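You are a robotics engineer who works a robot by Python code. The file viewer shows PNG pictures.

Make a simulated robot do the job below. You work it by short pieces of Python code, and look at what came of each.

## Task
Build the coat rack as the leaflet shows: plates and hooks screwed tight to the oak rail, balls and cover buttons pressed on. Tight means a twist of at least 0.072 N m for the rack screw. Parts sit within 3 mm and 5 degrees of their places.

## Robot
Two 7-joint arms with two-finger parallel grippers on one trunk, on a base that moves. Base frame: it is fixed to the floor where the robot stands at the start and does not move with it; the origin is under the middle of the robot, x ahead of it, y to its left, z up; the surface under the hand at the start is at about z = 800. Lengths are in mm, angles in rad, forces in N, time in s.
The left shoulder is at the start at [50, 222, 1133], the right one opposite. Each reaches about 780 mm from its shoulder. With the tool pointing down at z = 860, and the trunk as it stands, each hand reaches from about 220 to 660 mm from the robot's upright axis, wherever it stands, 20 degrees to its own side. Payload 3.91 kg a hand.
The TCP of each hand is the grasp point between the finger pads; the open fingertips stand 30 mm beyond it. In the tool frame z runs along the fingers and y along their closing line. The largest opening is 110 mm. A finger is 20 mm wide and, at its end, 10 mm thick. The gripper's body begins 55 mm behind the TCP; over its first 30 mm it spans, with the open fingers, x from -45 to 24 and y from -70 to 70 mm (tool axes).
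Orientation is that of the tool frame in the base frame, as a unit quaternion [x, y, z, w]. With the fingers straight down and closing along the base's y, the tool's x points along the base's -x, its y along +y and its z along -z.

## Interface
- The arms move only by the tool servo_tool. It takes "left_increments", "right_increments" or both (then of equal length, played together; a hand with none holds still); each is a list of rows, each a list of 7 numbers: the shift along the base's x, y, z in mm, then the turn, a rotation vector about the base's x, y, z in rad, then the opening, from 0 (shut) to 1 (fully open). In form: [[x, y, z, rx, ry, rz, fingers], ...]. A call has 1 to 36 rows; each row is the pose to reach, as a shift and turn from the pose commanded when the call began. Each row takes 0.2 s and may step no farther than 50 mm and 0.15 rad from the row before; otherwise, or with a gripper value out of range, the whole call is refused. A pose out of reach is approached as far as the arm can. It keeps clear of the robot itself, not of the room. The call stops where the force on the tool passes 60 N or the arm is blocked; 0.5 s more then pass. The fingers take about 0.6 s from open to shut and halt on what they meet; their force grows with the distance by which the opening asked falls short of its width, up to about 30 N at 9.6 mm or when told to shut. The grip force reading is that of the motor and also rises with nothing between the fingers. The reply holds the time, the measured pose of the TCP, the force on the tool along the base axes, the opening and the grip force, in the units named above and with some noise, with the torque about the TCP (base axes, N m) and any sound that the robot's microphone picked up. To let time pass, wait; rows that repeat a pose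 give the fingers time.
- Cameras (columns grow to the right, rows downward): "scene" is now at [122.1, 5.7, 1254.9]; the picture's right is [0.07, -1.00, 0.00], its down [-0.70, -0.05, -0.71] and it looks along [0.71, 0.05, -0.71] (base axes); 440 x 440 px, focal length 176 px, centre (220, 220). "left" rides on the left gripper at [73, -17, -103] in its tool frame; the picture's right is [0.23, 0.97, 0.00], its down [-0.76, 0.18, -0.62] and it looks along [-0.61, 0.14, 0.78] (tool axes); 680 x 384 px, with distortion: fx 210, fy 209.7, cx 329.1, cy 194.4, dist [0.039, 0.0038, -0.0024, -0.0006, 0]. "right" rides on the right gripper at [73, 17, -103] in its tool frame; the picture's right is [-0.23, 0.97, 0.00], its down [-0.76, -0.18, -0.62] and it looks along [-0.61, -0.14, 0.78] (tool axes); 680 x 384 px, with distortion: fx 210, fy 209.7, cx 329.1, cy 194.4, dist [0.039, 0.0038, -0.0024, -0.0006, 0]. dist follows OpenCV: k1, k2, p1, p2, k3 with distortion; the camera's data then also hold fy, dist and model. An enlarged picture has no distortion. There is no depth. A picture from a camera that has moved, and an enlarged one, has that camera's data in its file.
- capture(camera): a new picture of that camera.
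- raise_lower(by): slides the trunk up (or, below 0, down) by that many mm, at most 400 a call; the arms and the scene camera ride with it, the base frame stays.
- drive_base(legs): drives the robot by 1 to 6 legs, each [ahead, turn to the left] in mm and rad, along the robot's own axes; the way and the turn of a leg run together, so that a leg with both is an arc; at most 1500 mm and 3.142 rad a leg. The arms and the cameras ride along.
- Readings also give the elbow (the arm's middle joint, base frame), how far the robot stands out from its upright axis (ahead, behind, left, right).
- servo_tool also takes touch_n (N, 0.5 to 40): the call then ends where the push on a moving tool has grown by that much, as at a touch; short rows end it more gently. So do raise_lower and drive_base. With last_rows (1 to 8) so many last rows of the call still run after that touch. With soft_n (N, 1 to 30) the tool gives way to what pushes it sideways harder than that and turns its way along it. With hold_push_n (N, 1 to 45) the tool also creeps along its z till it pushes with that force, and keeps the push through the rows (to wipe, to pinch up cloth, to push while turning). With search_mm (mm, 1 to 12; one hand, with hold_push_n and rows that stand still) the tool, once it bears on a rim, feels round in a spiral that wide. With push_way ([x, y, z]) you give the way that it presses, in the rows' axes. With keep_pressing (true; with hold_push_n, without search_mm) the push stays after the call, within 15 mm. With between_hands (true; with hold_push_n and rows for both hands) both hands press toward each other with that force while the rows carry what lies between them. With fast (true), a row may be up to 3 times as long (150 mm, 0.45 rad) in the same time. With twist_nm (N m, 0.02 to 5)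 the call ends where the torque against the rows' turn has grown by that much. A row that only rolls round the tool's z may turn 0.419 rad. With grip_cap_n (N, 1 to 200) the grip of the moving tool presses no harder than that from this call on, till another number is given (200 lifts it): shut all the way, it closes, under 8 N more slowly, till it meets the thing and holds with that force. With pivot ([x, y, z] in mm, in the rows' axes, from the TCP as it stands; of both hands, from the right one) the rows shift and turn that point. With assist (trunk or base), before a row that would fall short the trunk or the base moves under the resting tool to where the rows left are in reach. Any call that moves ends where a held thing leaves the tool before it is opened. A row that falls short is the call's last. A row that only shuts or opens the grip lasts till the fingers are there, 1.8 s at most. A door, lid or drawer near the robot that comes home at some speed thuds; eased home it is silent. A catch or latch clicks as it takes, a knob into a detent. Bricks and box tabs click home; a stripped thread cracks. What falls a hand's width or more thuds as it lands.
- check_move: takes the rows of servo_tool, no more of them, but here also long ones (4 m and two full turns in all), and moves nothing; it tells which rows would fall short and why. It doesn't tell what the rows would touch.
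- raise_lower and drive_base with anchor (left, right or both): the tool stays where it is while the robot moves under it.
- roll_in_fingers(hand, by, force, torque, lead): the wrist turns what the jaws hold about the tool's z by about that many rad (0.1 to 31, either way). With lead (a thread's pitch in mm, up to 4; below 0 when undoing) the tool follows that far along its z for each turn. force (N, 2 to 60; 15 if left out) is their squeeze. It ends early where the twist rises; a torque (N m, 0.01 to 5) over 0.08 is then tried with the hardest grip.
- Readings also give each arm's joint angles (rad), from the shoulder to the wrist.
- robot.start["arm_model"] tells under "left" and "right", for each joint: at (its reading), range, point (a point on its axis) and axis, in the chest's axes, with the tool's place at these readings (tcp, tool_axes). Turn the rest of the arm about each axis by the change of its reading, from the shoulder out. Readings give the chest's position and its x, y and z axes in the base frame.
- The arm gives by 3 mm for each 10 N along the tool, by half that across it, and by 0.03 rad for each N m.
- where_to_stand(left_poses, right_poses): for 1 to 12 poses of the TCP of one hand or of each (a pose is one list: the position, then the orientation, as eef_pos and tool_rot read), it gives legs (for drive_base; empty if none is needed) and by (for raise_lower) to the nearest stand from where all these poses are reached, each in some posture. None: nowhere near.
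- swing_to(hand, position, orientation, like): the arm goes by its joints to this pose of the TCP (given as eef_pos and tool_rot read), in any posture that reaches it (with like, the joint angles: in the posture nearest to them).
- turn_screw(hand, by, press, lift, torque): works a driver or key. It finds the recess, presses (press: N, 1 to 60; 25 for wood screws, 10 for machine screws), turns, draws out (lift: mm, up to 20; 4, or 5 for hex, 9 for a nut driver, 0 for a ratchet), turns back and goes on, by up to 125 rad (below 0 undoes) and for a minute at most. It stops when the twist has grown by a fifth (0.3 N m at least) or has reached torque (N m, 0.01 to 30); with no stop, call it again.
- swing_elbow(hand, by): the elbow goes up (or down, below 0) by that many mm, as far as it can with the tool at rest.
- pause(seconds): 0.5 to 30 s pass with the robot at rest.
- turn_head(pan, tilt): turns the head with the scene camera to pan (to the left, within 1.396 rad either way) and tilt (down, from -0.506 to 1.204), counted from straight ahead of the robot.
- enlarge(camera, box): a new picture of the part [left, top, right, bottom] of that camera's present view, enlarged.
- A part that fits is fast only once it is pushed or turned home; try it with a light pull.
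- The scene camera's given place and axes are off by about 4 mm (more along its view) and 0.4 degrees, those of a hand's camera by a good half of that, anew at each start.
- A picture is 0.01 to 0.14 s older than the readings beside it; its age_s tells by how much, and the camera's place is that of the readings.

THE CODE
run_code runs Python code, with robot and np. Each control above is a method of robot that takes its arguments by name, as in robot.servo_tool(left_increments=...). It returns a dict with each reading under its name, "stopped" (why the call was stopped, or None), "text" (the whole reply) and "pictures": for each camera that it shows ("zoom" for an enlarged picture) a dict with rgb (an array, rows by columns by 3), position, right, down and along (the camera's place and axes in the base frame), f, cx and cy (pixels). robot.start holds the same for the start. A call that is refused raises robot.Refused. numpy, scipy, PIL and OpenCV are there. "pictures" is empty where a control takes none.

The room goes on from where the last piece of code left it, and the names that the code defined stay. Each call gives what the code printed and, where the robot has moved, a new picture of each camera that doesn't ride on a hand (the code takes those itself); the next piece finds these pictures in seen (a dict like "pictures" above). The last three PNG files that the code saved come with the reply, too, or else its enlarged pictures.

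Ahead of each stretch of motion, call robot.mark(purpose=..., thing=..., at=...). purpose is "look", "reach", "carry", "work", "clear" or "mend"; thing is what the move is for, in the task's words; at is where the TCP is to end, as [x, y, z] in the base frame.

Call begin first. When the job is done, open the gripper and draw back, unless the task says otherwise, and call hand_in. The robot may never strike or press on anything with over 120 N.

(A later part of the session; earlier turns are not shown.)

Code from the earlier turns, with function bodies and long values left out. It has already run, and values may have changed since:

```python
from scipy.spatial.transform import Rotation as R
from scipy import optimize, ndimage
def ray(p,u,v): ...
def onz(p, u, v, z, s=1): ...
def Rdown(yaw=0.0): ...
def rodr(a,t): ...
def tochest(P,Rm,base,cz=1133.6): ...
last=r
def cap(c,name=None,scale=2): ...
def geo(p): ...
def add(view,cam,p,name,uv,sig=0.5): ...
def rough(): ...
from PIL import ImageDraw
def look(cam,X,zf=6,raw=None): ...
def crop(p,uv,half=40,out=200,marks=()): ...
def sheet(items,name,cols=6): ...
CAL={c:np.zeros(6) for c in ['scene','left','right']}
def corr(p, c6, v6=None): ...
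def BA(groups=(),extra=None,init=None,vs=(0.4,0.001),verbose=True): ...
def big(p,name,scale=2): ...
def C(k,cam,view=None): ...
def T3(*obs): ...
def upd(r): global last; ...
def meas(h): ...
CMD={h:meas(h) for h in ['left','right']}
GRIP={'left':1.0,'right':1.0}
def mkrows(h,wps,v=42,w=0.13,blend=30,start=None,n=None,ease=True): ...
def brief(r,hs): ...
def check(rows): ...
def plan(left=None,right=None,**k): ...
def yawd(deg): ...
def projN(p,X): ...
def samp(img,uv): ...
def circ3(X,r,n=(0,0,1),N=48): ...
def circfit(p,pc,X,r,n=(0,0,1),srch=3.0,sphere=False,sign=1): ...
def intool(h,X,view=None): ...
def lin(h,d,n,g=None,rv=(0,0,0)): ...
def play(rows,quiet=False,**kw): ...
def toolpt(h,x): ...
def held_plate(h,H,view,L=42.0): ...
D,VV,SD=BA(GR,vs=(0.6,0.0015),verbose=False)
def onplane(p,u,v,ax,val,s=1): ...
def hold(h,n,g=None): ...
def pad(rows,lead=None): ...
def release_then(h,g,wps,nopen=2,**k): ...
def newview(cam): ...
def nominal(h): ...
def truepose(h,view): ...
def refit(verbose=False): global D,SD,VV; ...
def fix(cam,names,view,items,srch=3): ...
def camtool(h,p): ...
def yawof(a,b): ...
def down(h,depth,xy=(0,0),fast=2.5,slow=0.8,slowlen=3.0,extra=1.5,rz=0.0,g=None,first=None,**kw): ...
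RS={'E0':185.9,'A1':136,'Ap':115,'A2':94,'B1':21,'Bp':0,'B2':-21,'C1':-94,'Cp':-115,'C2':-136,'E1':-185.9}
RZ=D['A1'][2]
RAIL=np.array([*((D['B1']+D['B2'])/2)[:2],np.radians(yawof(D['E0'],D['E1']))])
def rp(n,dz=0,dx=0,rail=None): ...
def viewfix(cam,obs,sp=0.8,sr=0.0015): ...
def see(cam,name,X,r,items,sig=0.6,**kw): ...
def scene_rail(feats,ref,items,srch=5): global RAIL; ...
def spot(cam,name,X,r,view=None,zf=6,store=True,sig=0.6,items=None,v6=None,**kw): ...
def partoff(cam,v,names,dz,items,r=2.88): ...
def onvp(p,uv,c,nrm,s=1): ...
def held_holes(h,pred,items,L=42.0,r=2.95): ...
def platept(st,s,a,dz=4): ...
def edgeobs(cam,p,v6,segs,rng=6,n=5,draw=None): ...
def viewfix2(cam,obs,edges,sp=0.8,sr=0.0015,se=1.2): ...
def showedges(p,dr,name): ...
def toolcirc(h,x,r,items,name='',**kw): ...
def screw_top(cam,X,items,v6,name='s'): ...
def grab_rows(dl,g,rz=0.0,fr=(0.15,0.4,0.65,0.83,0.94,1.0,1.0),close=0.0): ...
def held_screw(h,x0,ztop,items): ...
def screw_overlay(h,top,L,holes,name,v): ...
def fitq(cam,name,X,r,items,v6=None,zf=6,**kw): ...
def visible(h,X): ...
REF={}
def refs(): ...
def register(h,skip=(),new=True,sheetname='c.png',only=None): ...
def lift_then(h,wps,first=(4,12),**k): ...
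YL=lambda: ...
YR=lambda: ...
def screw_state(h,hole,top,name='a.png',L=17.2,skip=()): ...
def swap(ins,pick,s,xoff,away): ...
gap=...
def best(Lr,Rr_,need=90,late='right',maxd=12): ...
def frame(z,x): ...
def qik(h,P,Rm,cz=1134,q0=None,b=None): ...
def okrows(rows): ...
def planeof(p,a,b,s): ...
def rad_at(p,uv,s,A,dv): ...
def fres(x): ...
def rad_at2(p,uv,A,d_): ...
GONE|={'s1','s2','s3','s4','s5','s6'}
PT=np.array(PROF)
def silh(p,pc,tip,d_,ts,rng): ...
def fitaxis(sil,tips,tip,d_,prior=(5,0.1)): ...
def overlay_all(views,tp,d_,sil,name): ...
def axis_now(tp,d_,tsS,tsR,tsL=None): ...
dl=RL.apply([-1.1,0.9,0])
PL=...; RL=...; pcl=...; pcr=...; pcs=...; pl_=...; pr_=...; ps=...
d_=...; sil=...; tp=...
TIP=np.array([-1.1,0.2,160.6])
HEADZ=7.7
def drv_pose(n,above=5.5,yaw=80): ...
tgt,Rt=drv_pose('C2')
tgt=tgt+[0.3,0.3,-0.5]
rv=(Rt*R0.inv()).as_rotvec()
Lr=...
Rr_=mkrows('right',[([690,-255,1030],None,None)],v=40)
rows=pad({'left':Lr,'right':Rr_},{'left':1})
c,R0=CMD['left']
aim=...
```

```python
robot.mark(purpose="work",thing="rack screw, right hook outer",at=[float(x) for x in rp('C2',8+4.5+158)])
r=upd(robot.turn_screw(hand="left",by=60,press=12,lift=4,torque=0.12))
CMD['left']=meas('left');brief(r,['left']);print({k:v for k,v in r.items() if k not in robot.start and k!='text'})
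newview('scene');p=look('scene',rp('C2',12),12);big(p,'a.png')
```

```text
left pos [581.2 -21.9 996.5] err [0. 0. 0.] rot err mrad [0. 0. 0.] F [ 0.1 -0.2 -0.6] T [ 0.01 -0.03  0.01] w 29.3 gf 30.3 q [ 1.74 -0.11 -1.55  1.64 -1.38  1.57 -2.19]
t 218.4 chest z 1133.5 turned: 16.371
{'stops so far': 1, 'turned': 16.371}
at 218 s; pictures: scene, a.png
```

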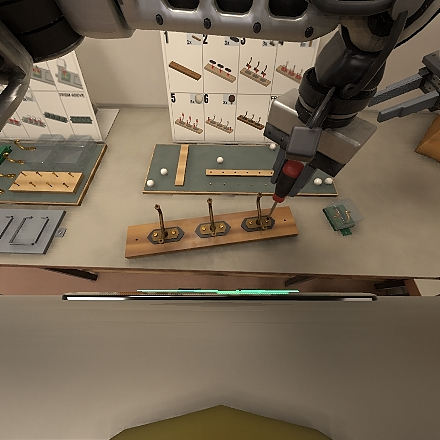

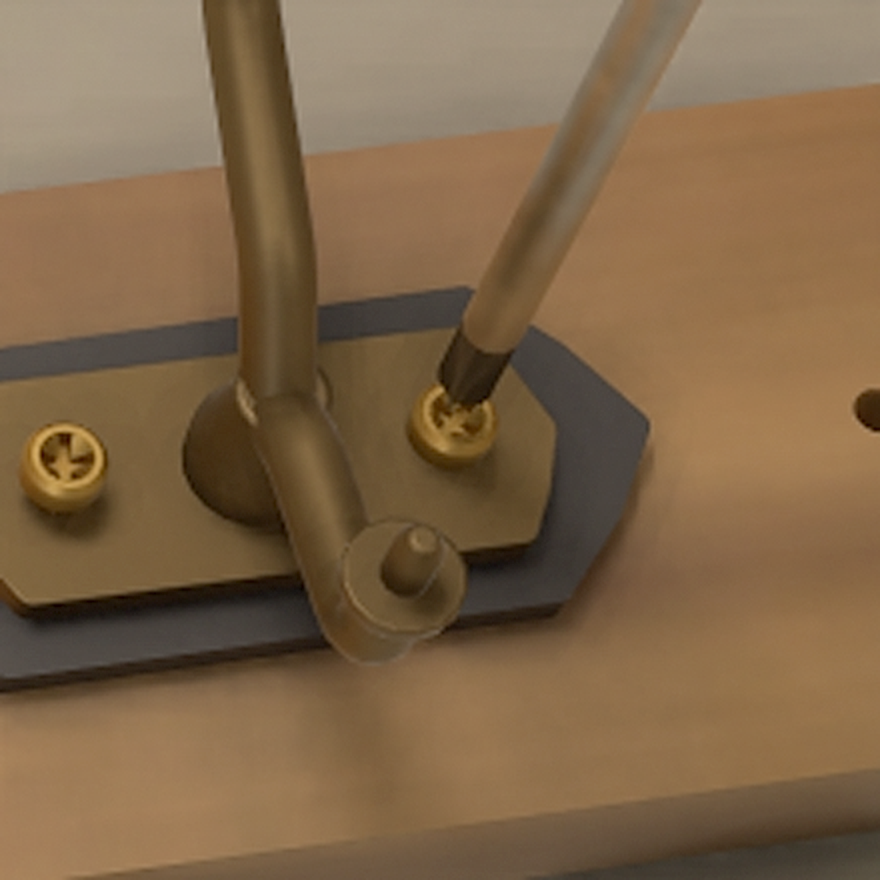

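```python
def scene_reg():
    v=newview('scene');items=[];ob=[]
    for k in ['b1','b2','b3','b4','b5','b6']:
        if k in GONE:continue
        ok,p,uv=fitq('scene',k,D[k],9.9,items,sphere=True,sign=-1)
        if ok:ob.append((p,uv,D[k],0.6))
    VV[v]=viewfix('scene',ob) if len(ob)>=2 else np.array([-0.06,-0.2,0.2,0.00033,-0.00017,-0.00016]);return v
def rail_update(v,items):
    global RAIL
    fo=[]
    for n in ['E0','E1']:
        ok,p,uv=fitq('scene',n,rp(n),2.47,items,v6=VV[v],srch=7)
        if ok:fo.append((n,onz(corr(p,CAL['scene'],VV[v]),*uv,RZ)))
    f=lambda x:np.r_[np.concatenate([(rp(n,rail=x)-X)[:2] for n,X in fo]),(x[2]-RAIL[2])*1.0]
    s=optimize.least_squares(f,RAIL);print('rail by',[n for n,_ in fo],'moved',(s.x-RAIL)*[1,1,57.3],'now',s.x*[1,1,57.3]);RAIL=s.x
def heads(name='b.png'):
    v=scene_reg();items=[];rail_update(v,items);out={}
    for n in ['A1','A2','B1','B2','C1','C2']:
        ok,p,uv=fitq('scene',n,rp(n,8+6.2),2.85,items,v6=VV[v],srch=2.0,zf=8)
        o,d=ray(corr(p,CAL['scene'],VV[v]),*uv);A=rp(n);t=(A-o)[:2]@d[:2]/(d[:2]@d[:2]);X=o+t*d
        out[n]=(round(X[2]-RZ-8,2),round(float(np.linalg.norm((X-A)[:2])),2),ok)
    print('head top above hook',{k:tuple(map(float,x)) for k,x in out.items()});sheet(items,name,4);return out
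hh=heads();P,Rm=meas('left');print('tip',P+Rm.apply(TIP)-rp('C2',8),Rm.apply([0,0,1]))
```

```text
viewfix scene [-0.03 -0.15  0.21] [ 0.53 -0.08 -0.12] res [ 0.2  0.  -0.1  0.1 -0.  -0.1  0.2 -0.3 -0.2  0.3 -0.1 -0.1]
rail by ['E0', 'E1'] moved [ 0.06 -0.07  0.01] now [587.03 111.13  -2.26]
head top above hook {'A1': (7.26, 0.17, 1.0), 'A2': (7.11, 0.11, 1.0), 'B1': (7.18, 0.41, 1.0), 'B2': (6.98, 0.02, 1.0), 'C1': (7.14, 0.08, 1.0), 'C2': (5.02, 0.14, 1.0)}
tip [-2.36  3.86  8.3 ] [-0.02  0.01 -1.  ]
at 218 s; pictures: b.png
```

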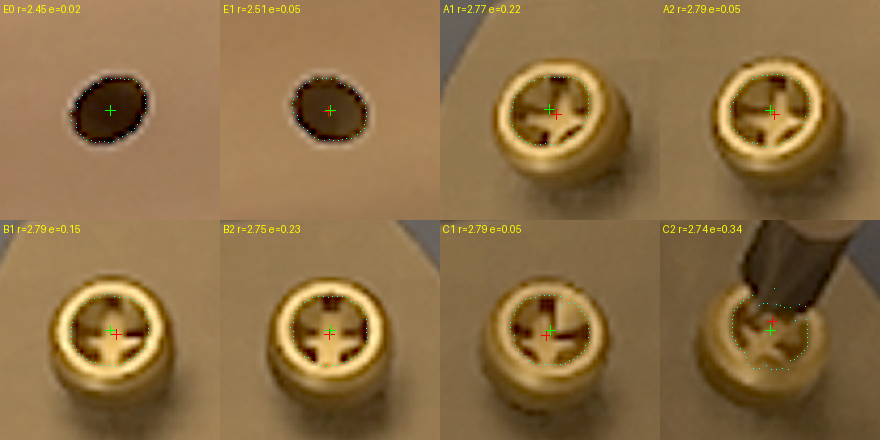

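```python
import inspect
print(RAIL, HEADZ, TIP)
print(meas('left'))
print(last['text'][:1500] if isinstance(last,dict) and 'text' in last else last)
```

```text
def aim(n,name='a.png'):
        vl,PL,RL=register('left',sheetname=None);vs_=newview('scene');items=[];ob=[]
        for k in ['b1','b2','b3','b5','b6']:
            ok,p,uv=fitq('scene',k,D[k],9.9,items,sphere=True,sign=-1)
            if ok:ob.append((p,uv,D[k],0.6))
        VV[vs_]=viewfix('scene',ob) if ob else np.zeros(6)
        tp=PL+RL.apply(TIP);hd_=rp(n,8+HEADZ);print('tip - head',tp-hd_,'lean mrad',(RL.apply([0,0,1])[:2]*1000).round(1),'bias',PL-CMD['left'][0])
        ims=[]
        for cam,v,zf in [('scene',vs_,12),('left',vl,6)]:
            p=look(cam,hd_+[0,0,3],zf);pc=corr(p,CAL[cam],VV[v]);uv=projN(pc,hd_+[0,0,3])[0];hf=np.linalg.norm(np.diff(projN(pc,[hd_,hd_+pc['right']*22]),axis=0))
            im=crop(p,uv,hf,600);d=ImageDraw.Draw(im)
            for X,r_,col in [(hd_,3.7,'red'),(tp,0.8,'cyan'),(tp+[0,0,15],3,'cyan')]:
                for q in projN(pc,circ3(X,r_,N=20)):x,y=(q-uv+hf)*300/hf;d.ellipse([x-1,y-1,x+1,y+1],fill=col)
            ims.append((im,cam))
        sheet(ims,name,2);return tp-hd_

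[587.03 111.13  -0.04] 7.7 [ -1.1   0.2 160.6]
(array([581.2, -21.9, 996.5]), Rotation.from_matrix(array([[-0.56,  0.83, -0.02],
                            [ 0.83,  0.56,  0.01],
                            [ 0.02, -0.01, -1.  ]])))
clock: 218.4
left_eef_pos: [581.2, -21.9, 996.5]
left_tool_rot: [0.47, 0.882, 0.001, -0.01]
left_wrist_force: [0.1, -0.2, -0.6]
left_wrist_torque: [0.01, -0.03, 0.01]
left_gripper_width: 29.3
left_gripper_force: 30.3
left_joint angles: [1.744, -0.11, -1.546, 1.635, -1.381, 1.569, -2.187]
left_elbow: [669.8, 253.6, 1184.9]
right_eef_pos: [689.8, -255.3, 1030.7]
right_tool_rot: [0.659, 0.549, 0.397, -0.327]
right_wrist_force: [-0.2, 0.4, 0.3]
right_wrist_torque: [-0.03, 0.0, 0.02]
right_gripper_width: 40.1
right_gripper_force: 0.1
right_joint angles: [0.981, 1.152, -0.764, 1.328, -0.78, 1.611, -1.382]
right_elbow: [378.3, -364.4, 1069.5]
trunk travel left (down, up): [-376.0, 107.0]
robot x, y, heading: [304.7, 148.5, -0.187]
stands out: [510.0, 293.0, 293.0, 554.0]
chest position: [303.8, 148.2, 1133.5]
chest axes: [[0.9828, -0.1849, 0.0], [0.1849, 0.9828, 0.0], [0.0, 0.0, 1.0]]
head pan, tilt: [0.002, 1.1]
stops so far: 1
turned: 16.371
at 218 s; pictures: none, as the robot has not moved
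```

```python
print(aim('C2'))
print(CMD['left'][0], rp('C2'))
```

```text
left refs ['E1', 'b1', 'b2', 'b3'] viewfix left [ 0.58 -0.05  0.36] [0.21 0.05 1.2 ] res [ 0.2 -0.1  0.3  0.3 -0.2  0.1 -0.4 -0.2]
viewfix scene [-0.02 -0.22  0.2 ] [ 0.36 -0.11 -0.12] res [ 0.2 -0.  -0.1  0.  -0.  -0.1 -0.1  0.2 -0.  -0.2]
tip - head [-1.38  2.8   0.22] lean mrad [-15.9   9.9] bias [ 0.86 -0.85 -0.38]
[-1.38  2.8   0.22]
[581.2 -21.9 996.5] [581.66 -24.77 819.61]
at 218 s; pictures: a.png
```

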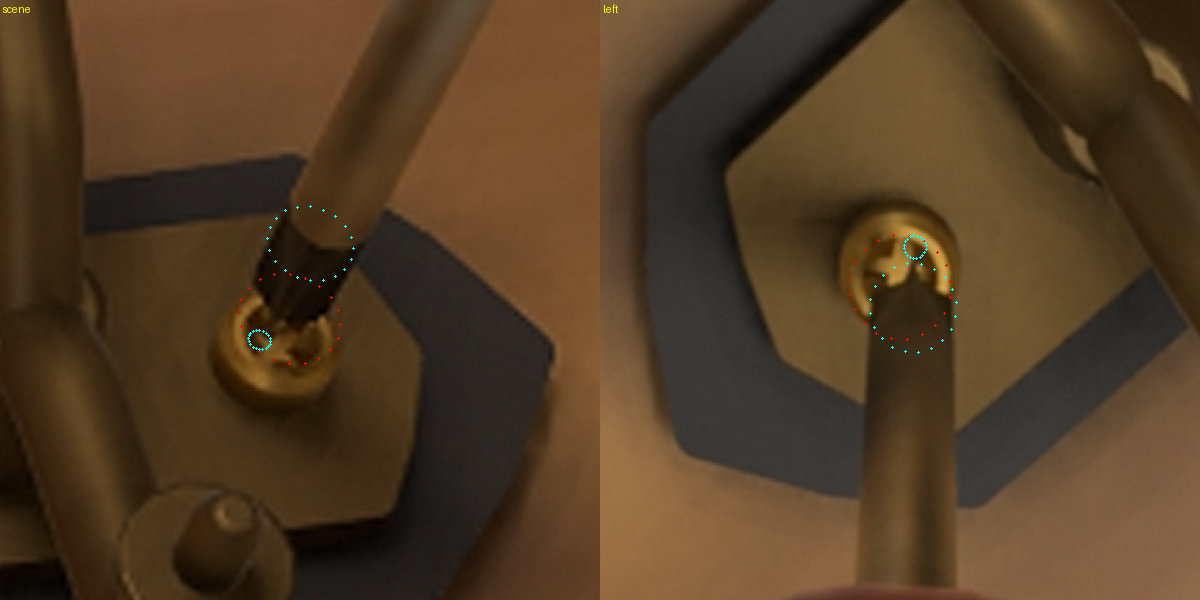

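```python
print(PT)
def tipfit(n=None,name='a.png',ts=(9,14,20,28,36,45,55,65)):
    vl,PL,RL=register('left',sheetname=None);vs_=scene_reg()
    tp=PL+RL.apply(TIP);d_=RL.apply([0,0,-1.]);
    ps=look('scene',tp+30*d_,6);pcs=corr(ps,CAL['scene'],VV[vs_])
    pl_=look('left',tp+30*d_,6);pcl=corr(pl_,CAL['left'],VV[vl])
    t0=tp.copy()
    for it in range(2):
        sil=silh(ps,pcs,tp,d_,ts,10 if it==0 else 4)+silh(pl_,pcl,tp,d_,ts,8 if it==0 else 4)
        tp,d_=fitaxis(sil,[],tp,d_,prior=(2,0.02))
    print('tip in L',RL.inv().apply(tp-PL),'dir',RL.inv().apply(d_)*1000,'world lean',d_*1000)
    overlay_all([(ps,pcs),(pl_,pcl)],tp,d_,sil,name)
    if n:print('tip - screw xy',(tp-rp(n,8))) 
    return tp,d_,PL,RL
tp_,dd_,PL_,RL_=tipfit('C2')
```

```text
[[  0.    0.8]
 [ 15.    3. ]
 [ 50.    3. ]
 [ 91.    3. ]
 [ 99.   13.4]
 [111.5  11.9]
 [119.   13. ]
 [129.   15. ]
 [140.   16.3]
 [160.   16.7]
 [175.   16.6]
 [185.    8. ]]
left refs ['E1', 'b1', 'b2', 'b3'] viewfix left [ 0.58 -0.05  0.36] [0.2  0.06 1.18] res [ 0.2 -0.1  0.2  0.3 -0.1  0.1 -0.4 -0.2]
viewfix scene [-0.03 -0.15  0.2 ] [ 0.53 -0.07 -0.15] res [ 0.2  0.  -0.1  0.1  0.  -0.1  0.2 -0.3 -0.2  0.3 -0.1 -0.2]
axis res [-0.3 -0.2  0.1 -0.1 -0.1 -0.1 -0.1  0.1 -0.   0.2 -0.1  0.3  0.3  0.5 -0.3 -0.2]
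axis res [ 0.1 -0.3  0.1 -0.2  0.1 -0.2  0.1  0.1 -0.  -0.3  0.2  0.3  0.1  0.5 -0.  -0.6]
tip in L [ -3.86   0.6  160.57] dir [  13.49   -3.51 -999.9 ] world lean [  5.46  -0.66 999.98]
tip - screw xy [0.5  0.73 7.89]
at 218 s; pictures: a.png
```

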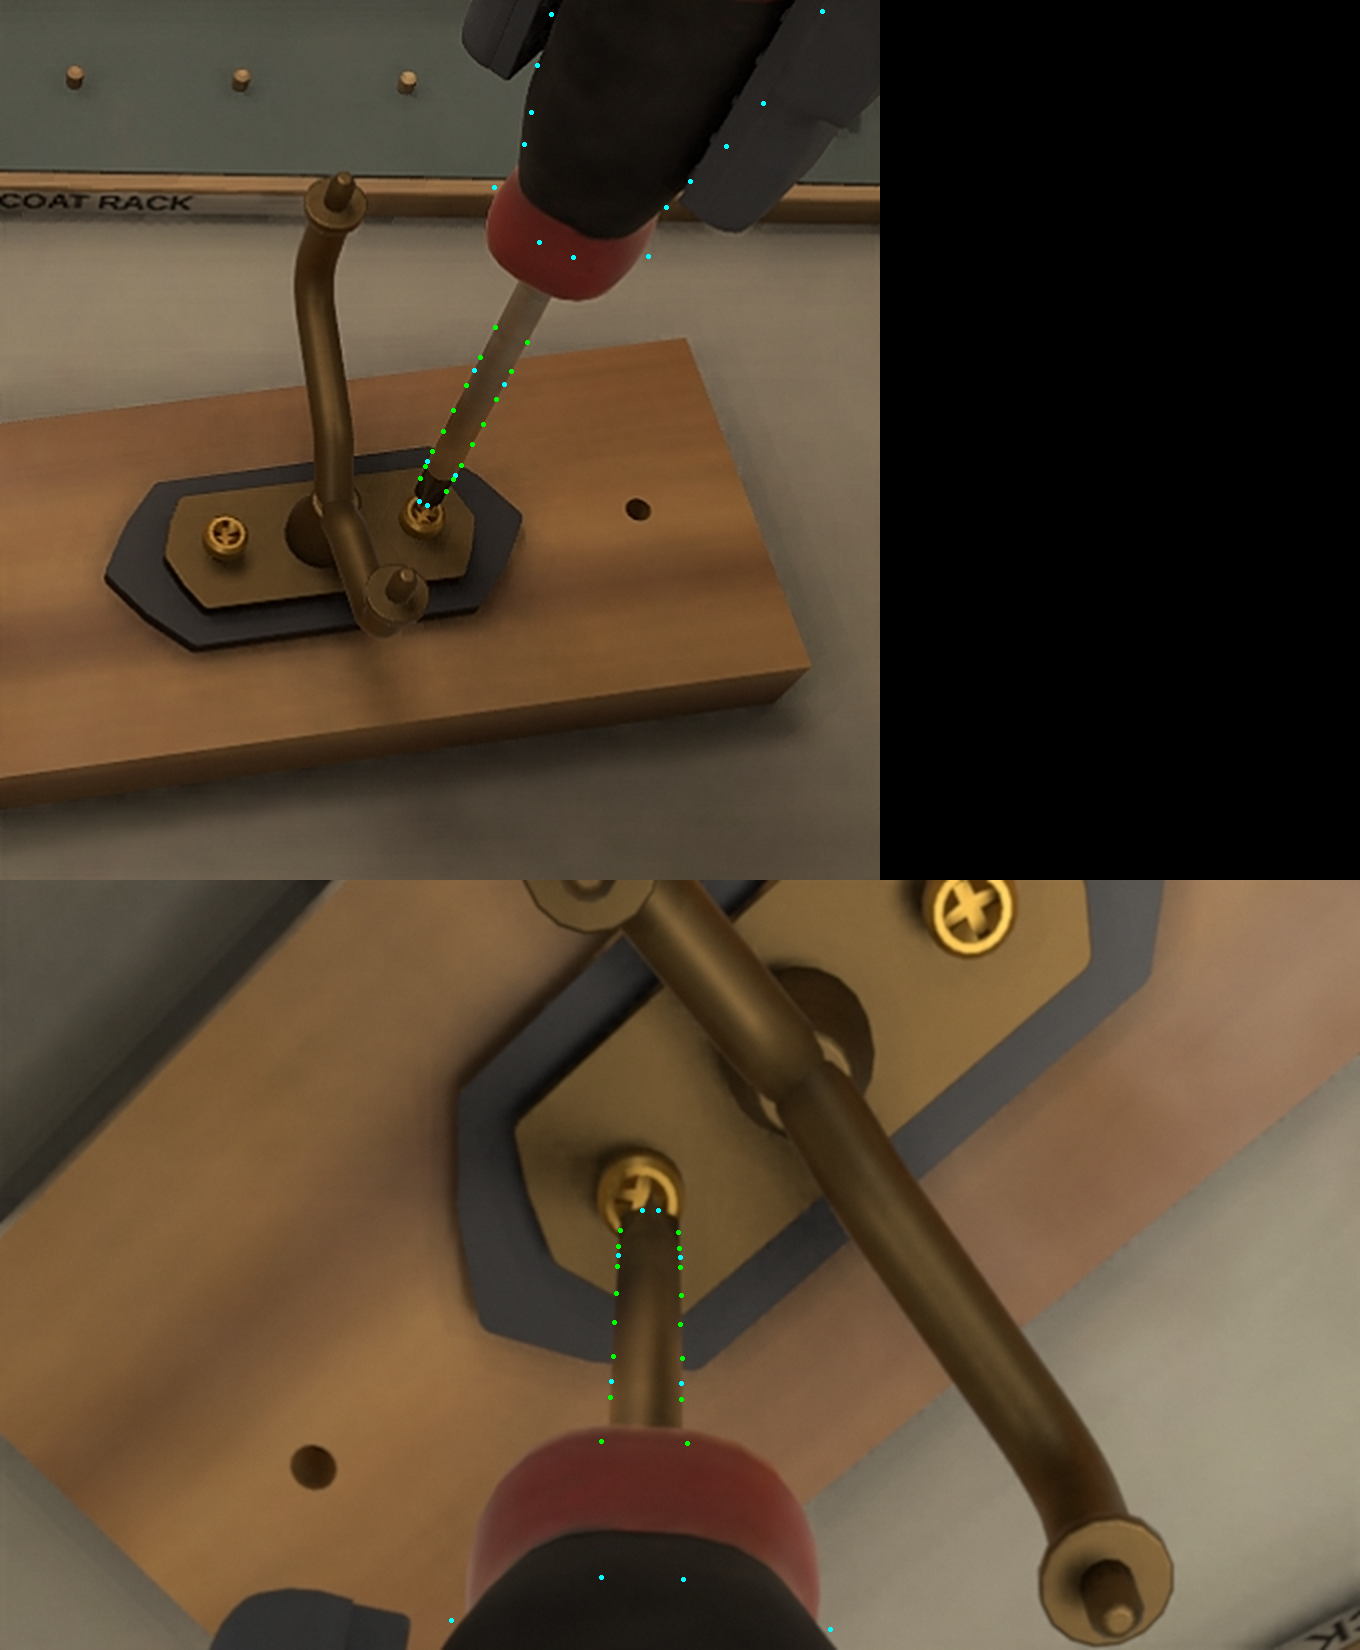

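```python
TIP=np.array([-3.86,0.6,160.6])
robot.mark(purpose="work",thing="rack screw",at=[float(x) for x in meas('left')[0]])
r=upd(robot.turn_screw(hand="left",by=60,press=12,lift=4,torque=0.12));CMD['left']=meas('left')
print(r['text'])
o=heads()
```

```text
clock: 241.8
left_eef_pos: [582.3, -24.6, 990.3]
left_tool_rot: [0.295, 0.956, 0.002, -0.013]
left_wrist_force: [-0.9, -0.4, 0.3]
left_wrist_torque: [-0.04, 0.02, -0.07]
left_gripper_width: 29.3
left_gripper_force: 30.6
left_joint angles: [1.728, -0.115, -1.557, 1.627, -1.388, 1.559, -1.812]
left_elbow: [669.0, 250.7, 1181.9]
right_eef_pos: [689.6, -255.4, 1030.5]
right_tool_rot: [0.659, 0.548, 0.397, -0.328]
right_wrist_force: [-0.3, 0.3, 0.4]
right_wrist_torque: [-0.04, 0.02, -0.03]
right_gripper_width: 40.1
right_gripper_force: 0.1
right_joint angles: [0.981, 1.152, -0.764, 1.328, -0.78, 1.611, -1.382]
right_elbow: [381.1, -361.7, 1070.6]
trunk travel left (down, up): [-376.0, 106.0]
robot x, y, heading: [304.8, 148.5, -0.187]
stands out: [510.0, 293.0, 293.0, 554.0]
chest position: [303.7, 148.0, 1133.4]
chest axes: [[0.9827, -0.185, 0.0001], [0.185, 0.9827, 0.0001], [-0.0001, -0.0001, 1.0]]
head pan, tilt: [0.002, 1.1]
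stops so far: 1
turned: 8.796
stopped: the twist has grown
viewfix scene [-0.08 -0.24  0.26] [ 0.31 -0.2  -0.23] res [ 0.2 -0.2 -0.1  0.2  0.1 -0.  -0.3  0.1  0.1 -0.2]
rail by ['E0', 'E1'] moved [-0.04 -0.01  0.  ] now [586.99 111.11  -2.26]
head top above hook {'A1': (7.23, 0.09, 1.0), 'A2': (7.18, 0.07, 1.0), 'B1': (7.29, 0.42, 1.0), 'B2': (7.14, 0.04, 1.0), 'C1': (7.15, 0.08, 1.0), 'C2': (4.68, 0.31, 0.0)}
at 242 s; pictures: scene, b.png
```

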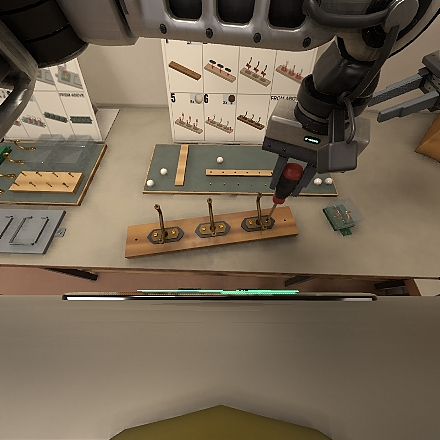

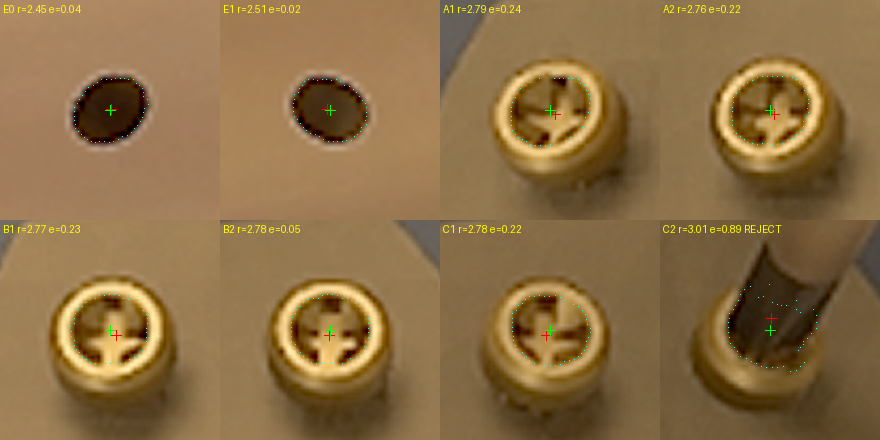

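```python
T=[]
for i in range(6):
    c=robot.capture(camera='left');T.append(np.r_[c['left_wrist_force'],c['left_wrist_torque']]) if 'left_wrist_force' in c else None
print(np.array(T), [k for k in c.keys()][:10])
tp_,dd_,PL_,RL_=tipfit('C2')
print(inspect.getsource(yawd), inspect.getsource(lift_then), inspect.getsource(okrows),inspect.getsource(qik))
print(RS)
```

```text
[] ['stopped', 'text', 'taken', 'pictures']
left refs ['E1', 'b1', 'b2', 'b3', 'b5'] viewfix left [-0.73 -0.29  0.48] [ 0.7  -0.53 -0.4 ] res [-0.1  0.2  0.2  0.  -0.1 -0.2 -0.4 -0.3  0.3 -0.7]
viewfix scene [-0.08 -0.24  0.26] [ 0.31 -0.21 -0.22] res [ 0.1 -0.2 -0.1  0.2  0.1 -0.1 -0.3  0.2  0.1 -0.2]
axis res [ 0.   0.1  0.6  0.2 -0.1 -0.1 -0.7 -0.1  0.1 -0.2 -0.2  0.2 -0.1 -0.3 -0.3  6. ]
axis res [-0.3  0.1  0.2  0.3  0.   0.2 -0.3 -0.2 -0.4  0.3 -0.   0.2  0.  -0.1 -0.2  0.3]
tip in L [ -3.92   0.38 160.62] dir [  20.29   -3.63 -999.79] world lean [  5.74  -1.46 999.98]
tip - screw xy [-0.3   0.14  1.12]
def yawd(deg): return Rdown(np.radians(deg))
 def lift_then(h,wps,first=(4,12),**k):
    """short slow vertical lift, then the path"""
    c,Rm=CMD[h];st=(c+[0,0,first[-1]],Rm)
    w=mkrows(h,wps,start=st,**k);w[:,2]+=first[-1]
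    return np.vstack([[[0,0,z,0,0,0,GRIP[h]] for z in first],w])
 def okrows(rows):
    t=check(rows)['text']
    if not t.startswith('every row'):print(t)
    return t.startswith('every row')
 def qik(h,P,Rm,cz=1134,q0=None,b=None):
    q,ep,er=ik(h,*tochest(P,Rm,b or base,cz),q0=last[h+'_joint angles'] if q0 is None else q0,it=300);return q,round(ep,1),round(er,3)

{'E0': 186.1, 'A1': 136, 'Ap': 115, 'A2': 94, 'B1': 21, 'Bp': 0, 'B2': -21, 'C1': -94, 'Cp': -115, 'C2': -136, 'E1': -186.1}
at 242 s; pictures: a.png
```

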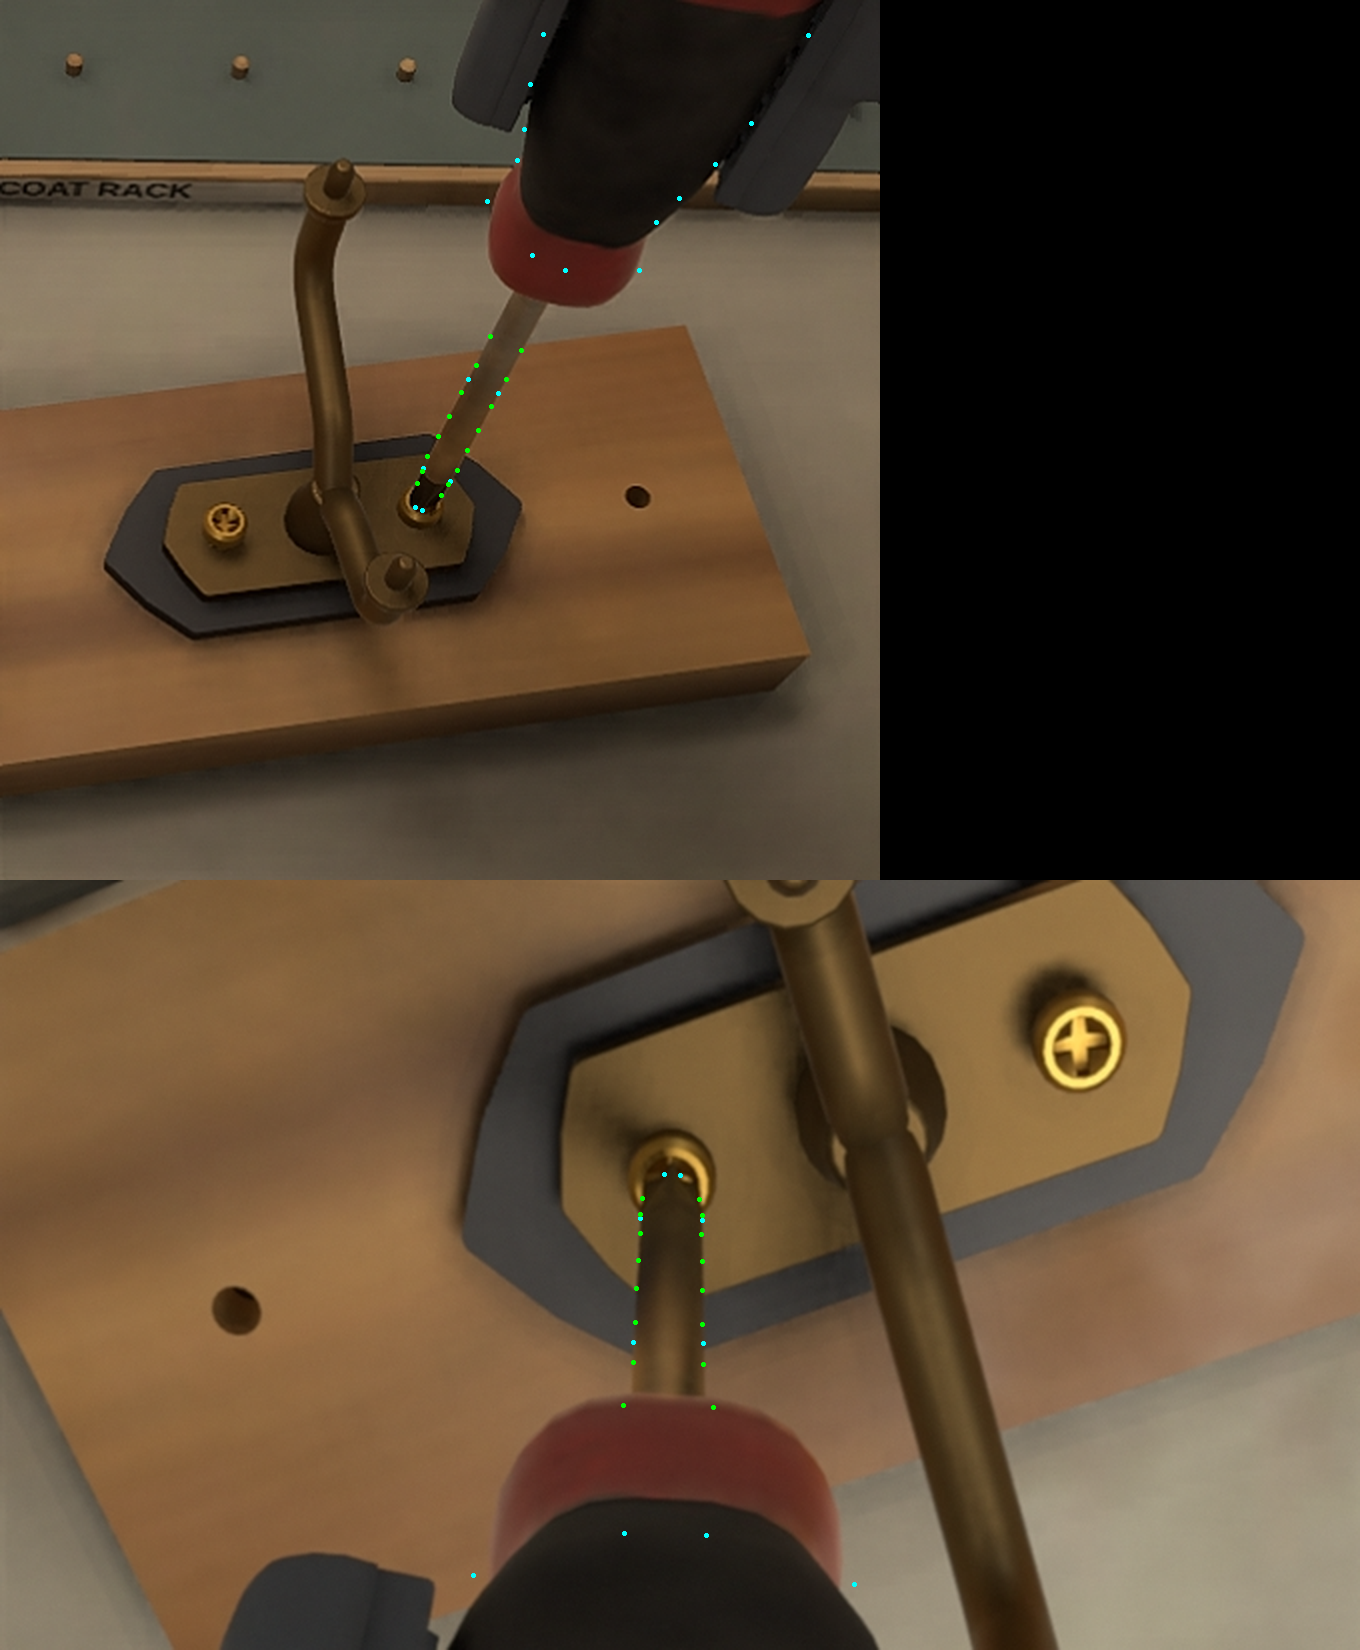

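```python
TIP=np.array([-3.9,0.45,160.6]);HEADZ=7.15
def to_screw(n,yaw=70,over=32,bias=(0.3,0,0.5),above=5.0,go=True):
    P0,R0=CMD['left'];P1,R1=drv_pose(n,above=above,yaw=yaw);P1=P1-np.array(bias)
    zt=RZ+8+over+TIP[2]
    sl=Slerp([0,1],R.concatenate([R0,R1]))
    d=P1-P0
    wps=[(np.r_[P0[:2]+0.06*d[:2],zt],sl(0.25),None),(np.r_[P0[:2]+0.94*d[:2],zt],sl(0.8),None),(P1,R1,None)]
    rw=lift_then('left',wps,first=(3,8),v=25,w=0.14,blend=10)
    print(len(rw),'rows; q',qik('left',P1,R1))
    if go and okrows({'left':rw}):
        robot.mark(purpose="reach",thing="rack screw",at=[float(x) for x in P1])
        return play({'left':rw})
    return rw
from scipy.spatial.transform import Slerp
r=to_screw('C1')
tp_,dd_,PL_,RL_=tipfit('C1');print('bias',PL_-CMD['left'][0])
o=heads()
```

```text
17 rows; q (array([ 1.88,  0.  , -1.64,  1.8 , -1.29,  1.44,  0.03]), np.float64(0.0), np.float64(0.0))
left pos [581.4  13.7 998.5] err [-0.67  0.33 -1.36] rot err mrad [ 1.1 -1.6  0.9] F [-0.6 -0.4 -0.6] T [ 0.03  0.01 -0.01] w 29.3 gf 29.5 q [ 1.9   0.   -1.66  1.8  -1.27  1.42  0.03]
t 245.5 chest z 1133.1 left joints allow a turn about the tool's z of: [2.967, -3.142]
left refs ['E1', 'b3'] viewfix left [ 1.54 -0.15 -2.09] [ 0.47  0.58 -0.1 ] res [ 0.3 -0.2 -0.4  1.2]
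viewfix scene [-0.02 -0.21  0.17] [ 0.3  -0.08 -0.11] res [ 0.2 -0.1 -0.2 -0.   0.   0.1 -0.2  0.2  0.1 -0.3]
axis res [-0.4 -3.9 12.   9.5 -5.   0.3  7.4 -5.6 -0.1  0.   0.2  0.1 -0.2 -0.  -0.5  0.5]
axis res [-10.5   0.    0.6   0.9   1.7  -6.5   2.   -4.3   0.2   0.3   0.2   0.   -0.6  -0.4  -1.    3. ]
tip in L [ -6.52   0.81 160.57] dir [  24.18    1.41 -999.71] world lean [-13.04 -23.22 999.65]
tip - screw xy [-1.43  0.95 12.06]
bias [-2.24 -1.79  0.38]
viewfix scene [-0.02 -0.21  0.17] [ 0.3  -0.08 -0.1 ] res [ 0.2 -0.1 -0.1 -0.   0.   0.1 -0.2  0.2  0.  -0.3]
rail by ['E0', 'E1'] moved [1.11 1.71 0.34] now [588.1  112.83  -1.92]
head top above hook {'A1': (7.29, 0.11, 1.0), 'A2': (7.21, 0.09, 1.0), 'B1': (7.28, 0.39, 1.0), 'B2': (7.1, 0.01, 1.0), 'C1': (7.1, 0.11, 1.0), 'C2': (3.99, 0.09, 1.0)}
at 246 s; pictures: scene, a.png, b.png
```

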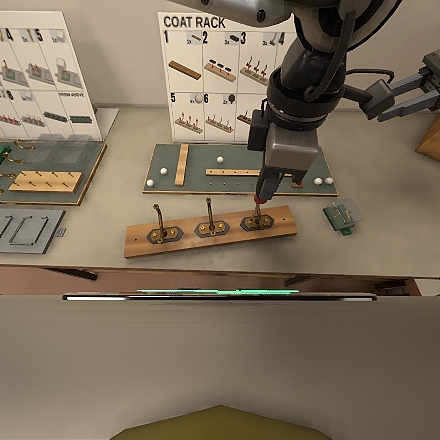

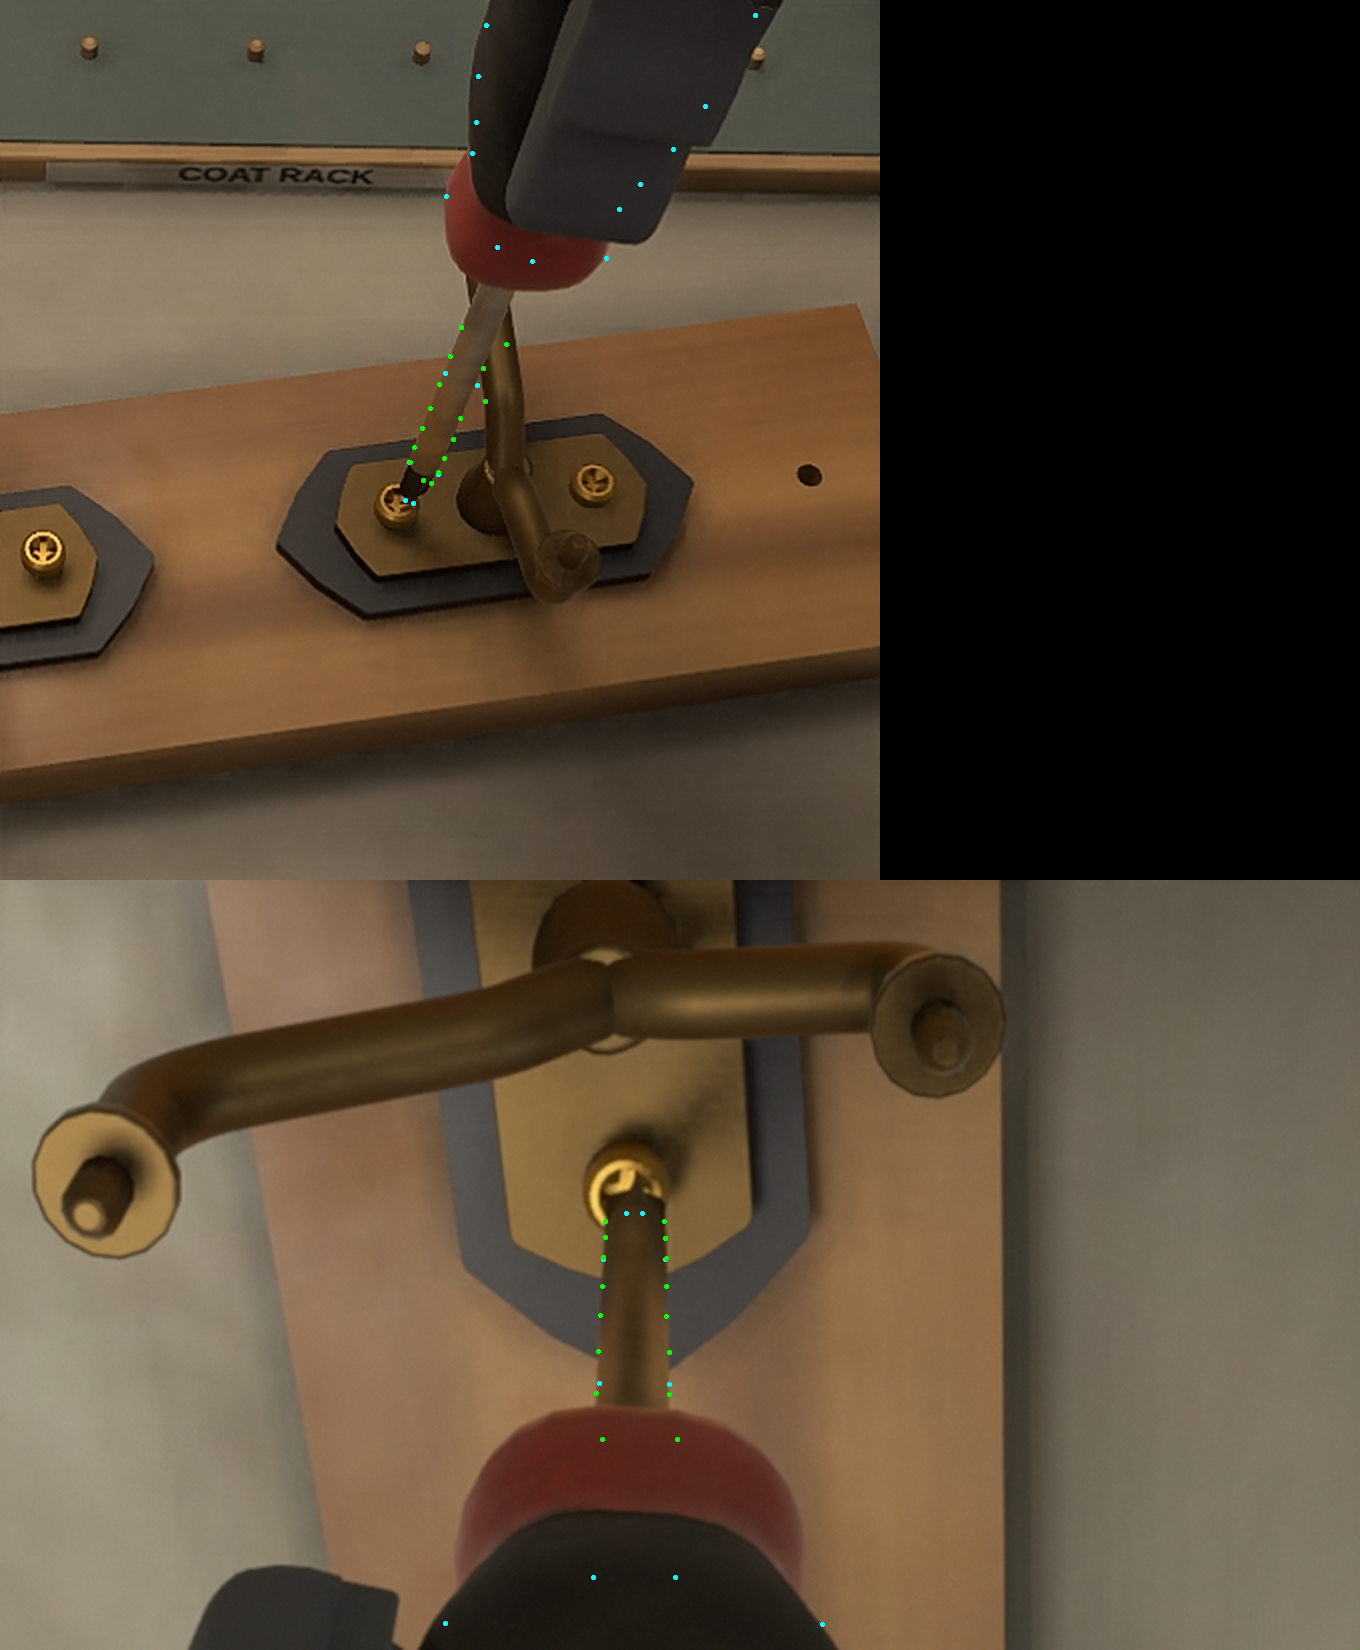

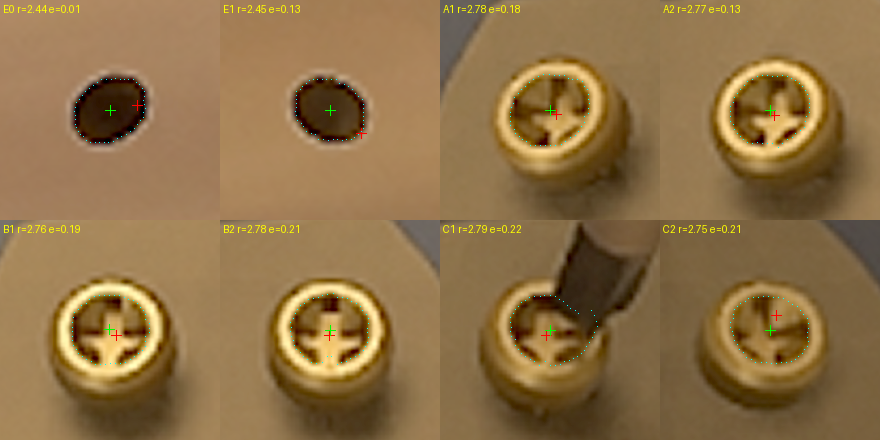

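```python
def headrefs(done):
    for n in ['A1','A2','B1','B2','C1','C2']:
        REF['h'+n]=(rp(n,8+(4.0 if n in done else 7.15)),2.78,dict(srch=2.0),0.7)
DONE={'C2'}
headrefs(DONE);GONE.add('hC1')
e=aim('C1')
```

```text
left refs ['b3', 'hC2'] viewfix left [-0.33  0.06  0.43] [-0.09 -0.12  0.18] res [ 0.2 -0.4 -0.1  0.1]
viewfix scene [-0.02 -0.21  0.18] [ 0.3  -0.08 -0.11] res [ 0.2 -0.  -0.2 -0.   0.   0.1 -0.2  0.2  0.  -0.3]
tip - head [-1.41 -1.7   3.1 ] lean mrad [3.9 1.5] bias [-0.08 -0.24 -1.41]
at 246 s; pictures: a.png
```

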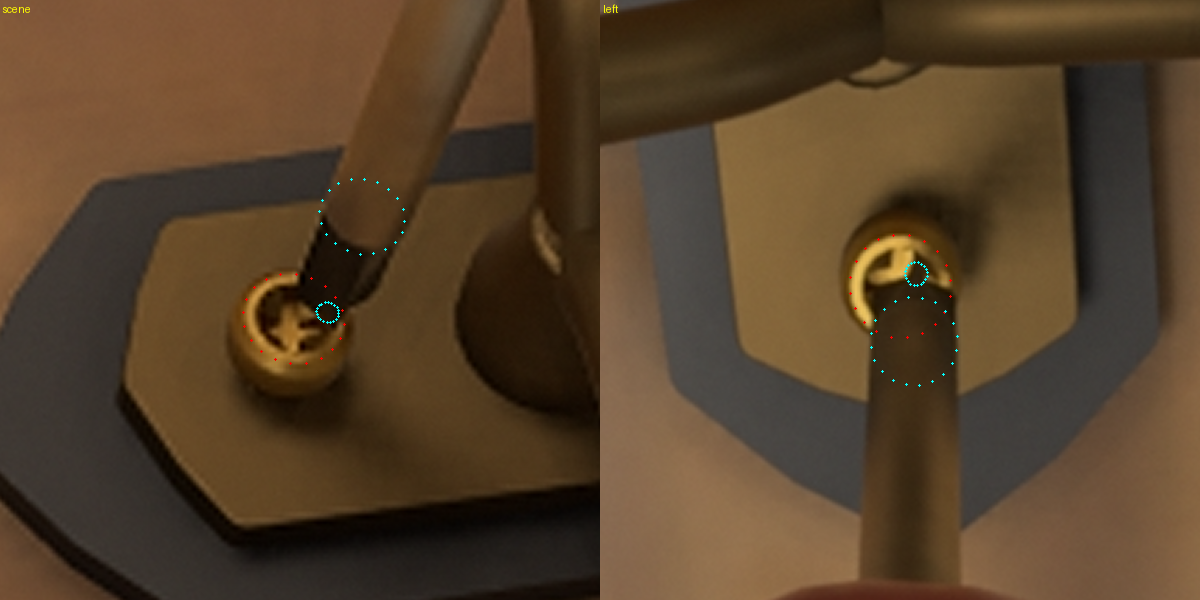

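```python
def nudge(h,d,n=2):
    return play({h:np.array([np.r_[np.array(d)*(i+1)/n,0,0,0,GRIP[h]] for i in range(n)])})
robot.mark(purpose="reach",thing="rack screw",at=[float(x) for x in CMD['left'][0]+[1.4,1.7,1.0]])
r=nudge('left',[1.4,1.7,1.0],1)
e=aim('C1')
```

```text
left pos [583.8  14.5 999.7] err [ 0.33 -0.57 -1.16] rot err mrad [ 3.9 -2.1 -1.9] F [-0.9  0.3  0.1] T [ 0.01 -0.01 -0.01] w 29.3 gf 29.9 q [ 1.9   0.01 -1.66  1.8  -1.27  1.42  0.02]
t 246.0 chest z 1133.1 left joints allow a turn about the tool's z of: [2.967, -3.142]
left refs ['b3', 'hC2'] viewfix left [-1.62  0.94  0.1 ] [-0.82 -1.77 -0.19] res [-0.5 -0.2 -0.1  0.2]
viewfix scene [-0.04 -0.18  0.14] [ 0.29 -0.1  -0.16] res [ 0.2 -0.  -0.2 -0.   0.1  0.  -0.3  0.2  0.2 -0.3]
tip - head [0.04 0.2  3.37] lean mrad [5.2 1.9] bias [-0.24 -0.11 -2.15]
at 246 s; pictures: scene, a.png
```

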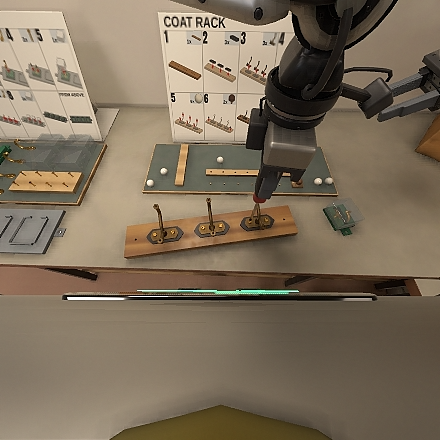

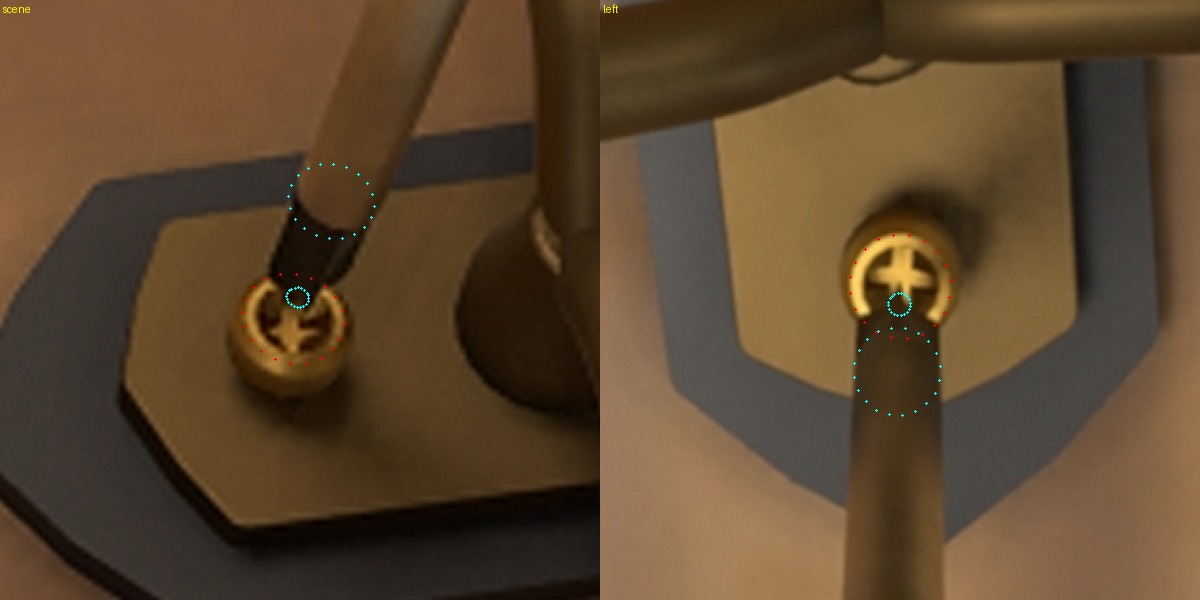

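```python
def drive(n,torque=0.12,press=12):
    robot.mark(purpose="work",thing="rack screw",at=[float(x) for x in meas('left')[0]])
    r=upd(robot.turn_screw(hand="left",by=60,press=press,lift=4,torque=torque));CMD['left']=meas('left')
    t=r['text'];print(t[:t.index('left_elbow')],t[t.index('stops so far'):])
    TURN[n]=TURN.get(n,0)+r.get('turned',0);print('total turned',TURN)
    return r
TURN={'C2':25.17}
r=drive('C1')
o=heads()
```

```text
clock: 311.3
left_eef_pos: [584.0, 18.6, 995.8]
left_tool_rot: [0.54, 0.842, 0.011, -0.013]
left_wrist_force: [0.0, -0.4, -0.4]
left_wrist_torque: [0.0, -0.01, 0.03]
left_gripper_width: 29.3
left_gripper_force: 30.3
left_joint angles: [1.689, 0.009, -1.494, 1.794, -1.417, 1.642, -2.302]
 stops so far: 1
turned: 13.195
total turned {'C2': 25.17, 'C1': 13.195}
viewfix scene [-0.05 -0.23  0.21] [ 0.34 -0.18 -0.16] res [ 0.2 -0.1 -0.2  0.1  0.1 -0.  -0.2  0.2  0.1 -0.2]
rail by ['E0', 'E1'] moved [ 0.01 -0.11 -0.01] now [588.11 112.72  -1.93]
head top above hook {'A1': (7.24, 0.14, 1.0), 'A2': (7.2, 0.07, 1.0), 'B1': (7.23, 0.38, 1.0), 'B2': (7.16, 0.07, 1.0), 'C1': (5.12, 0.14, 1.0), 'C2': (4.04, 0.11, 1.0)}
at 311 s; pictures: scene, b.png
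```

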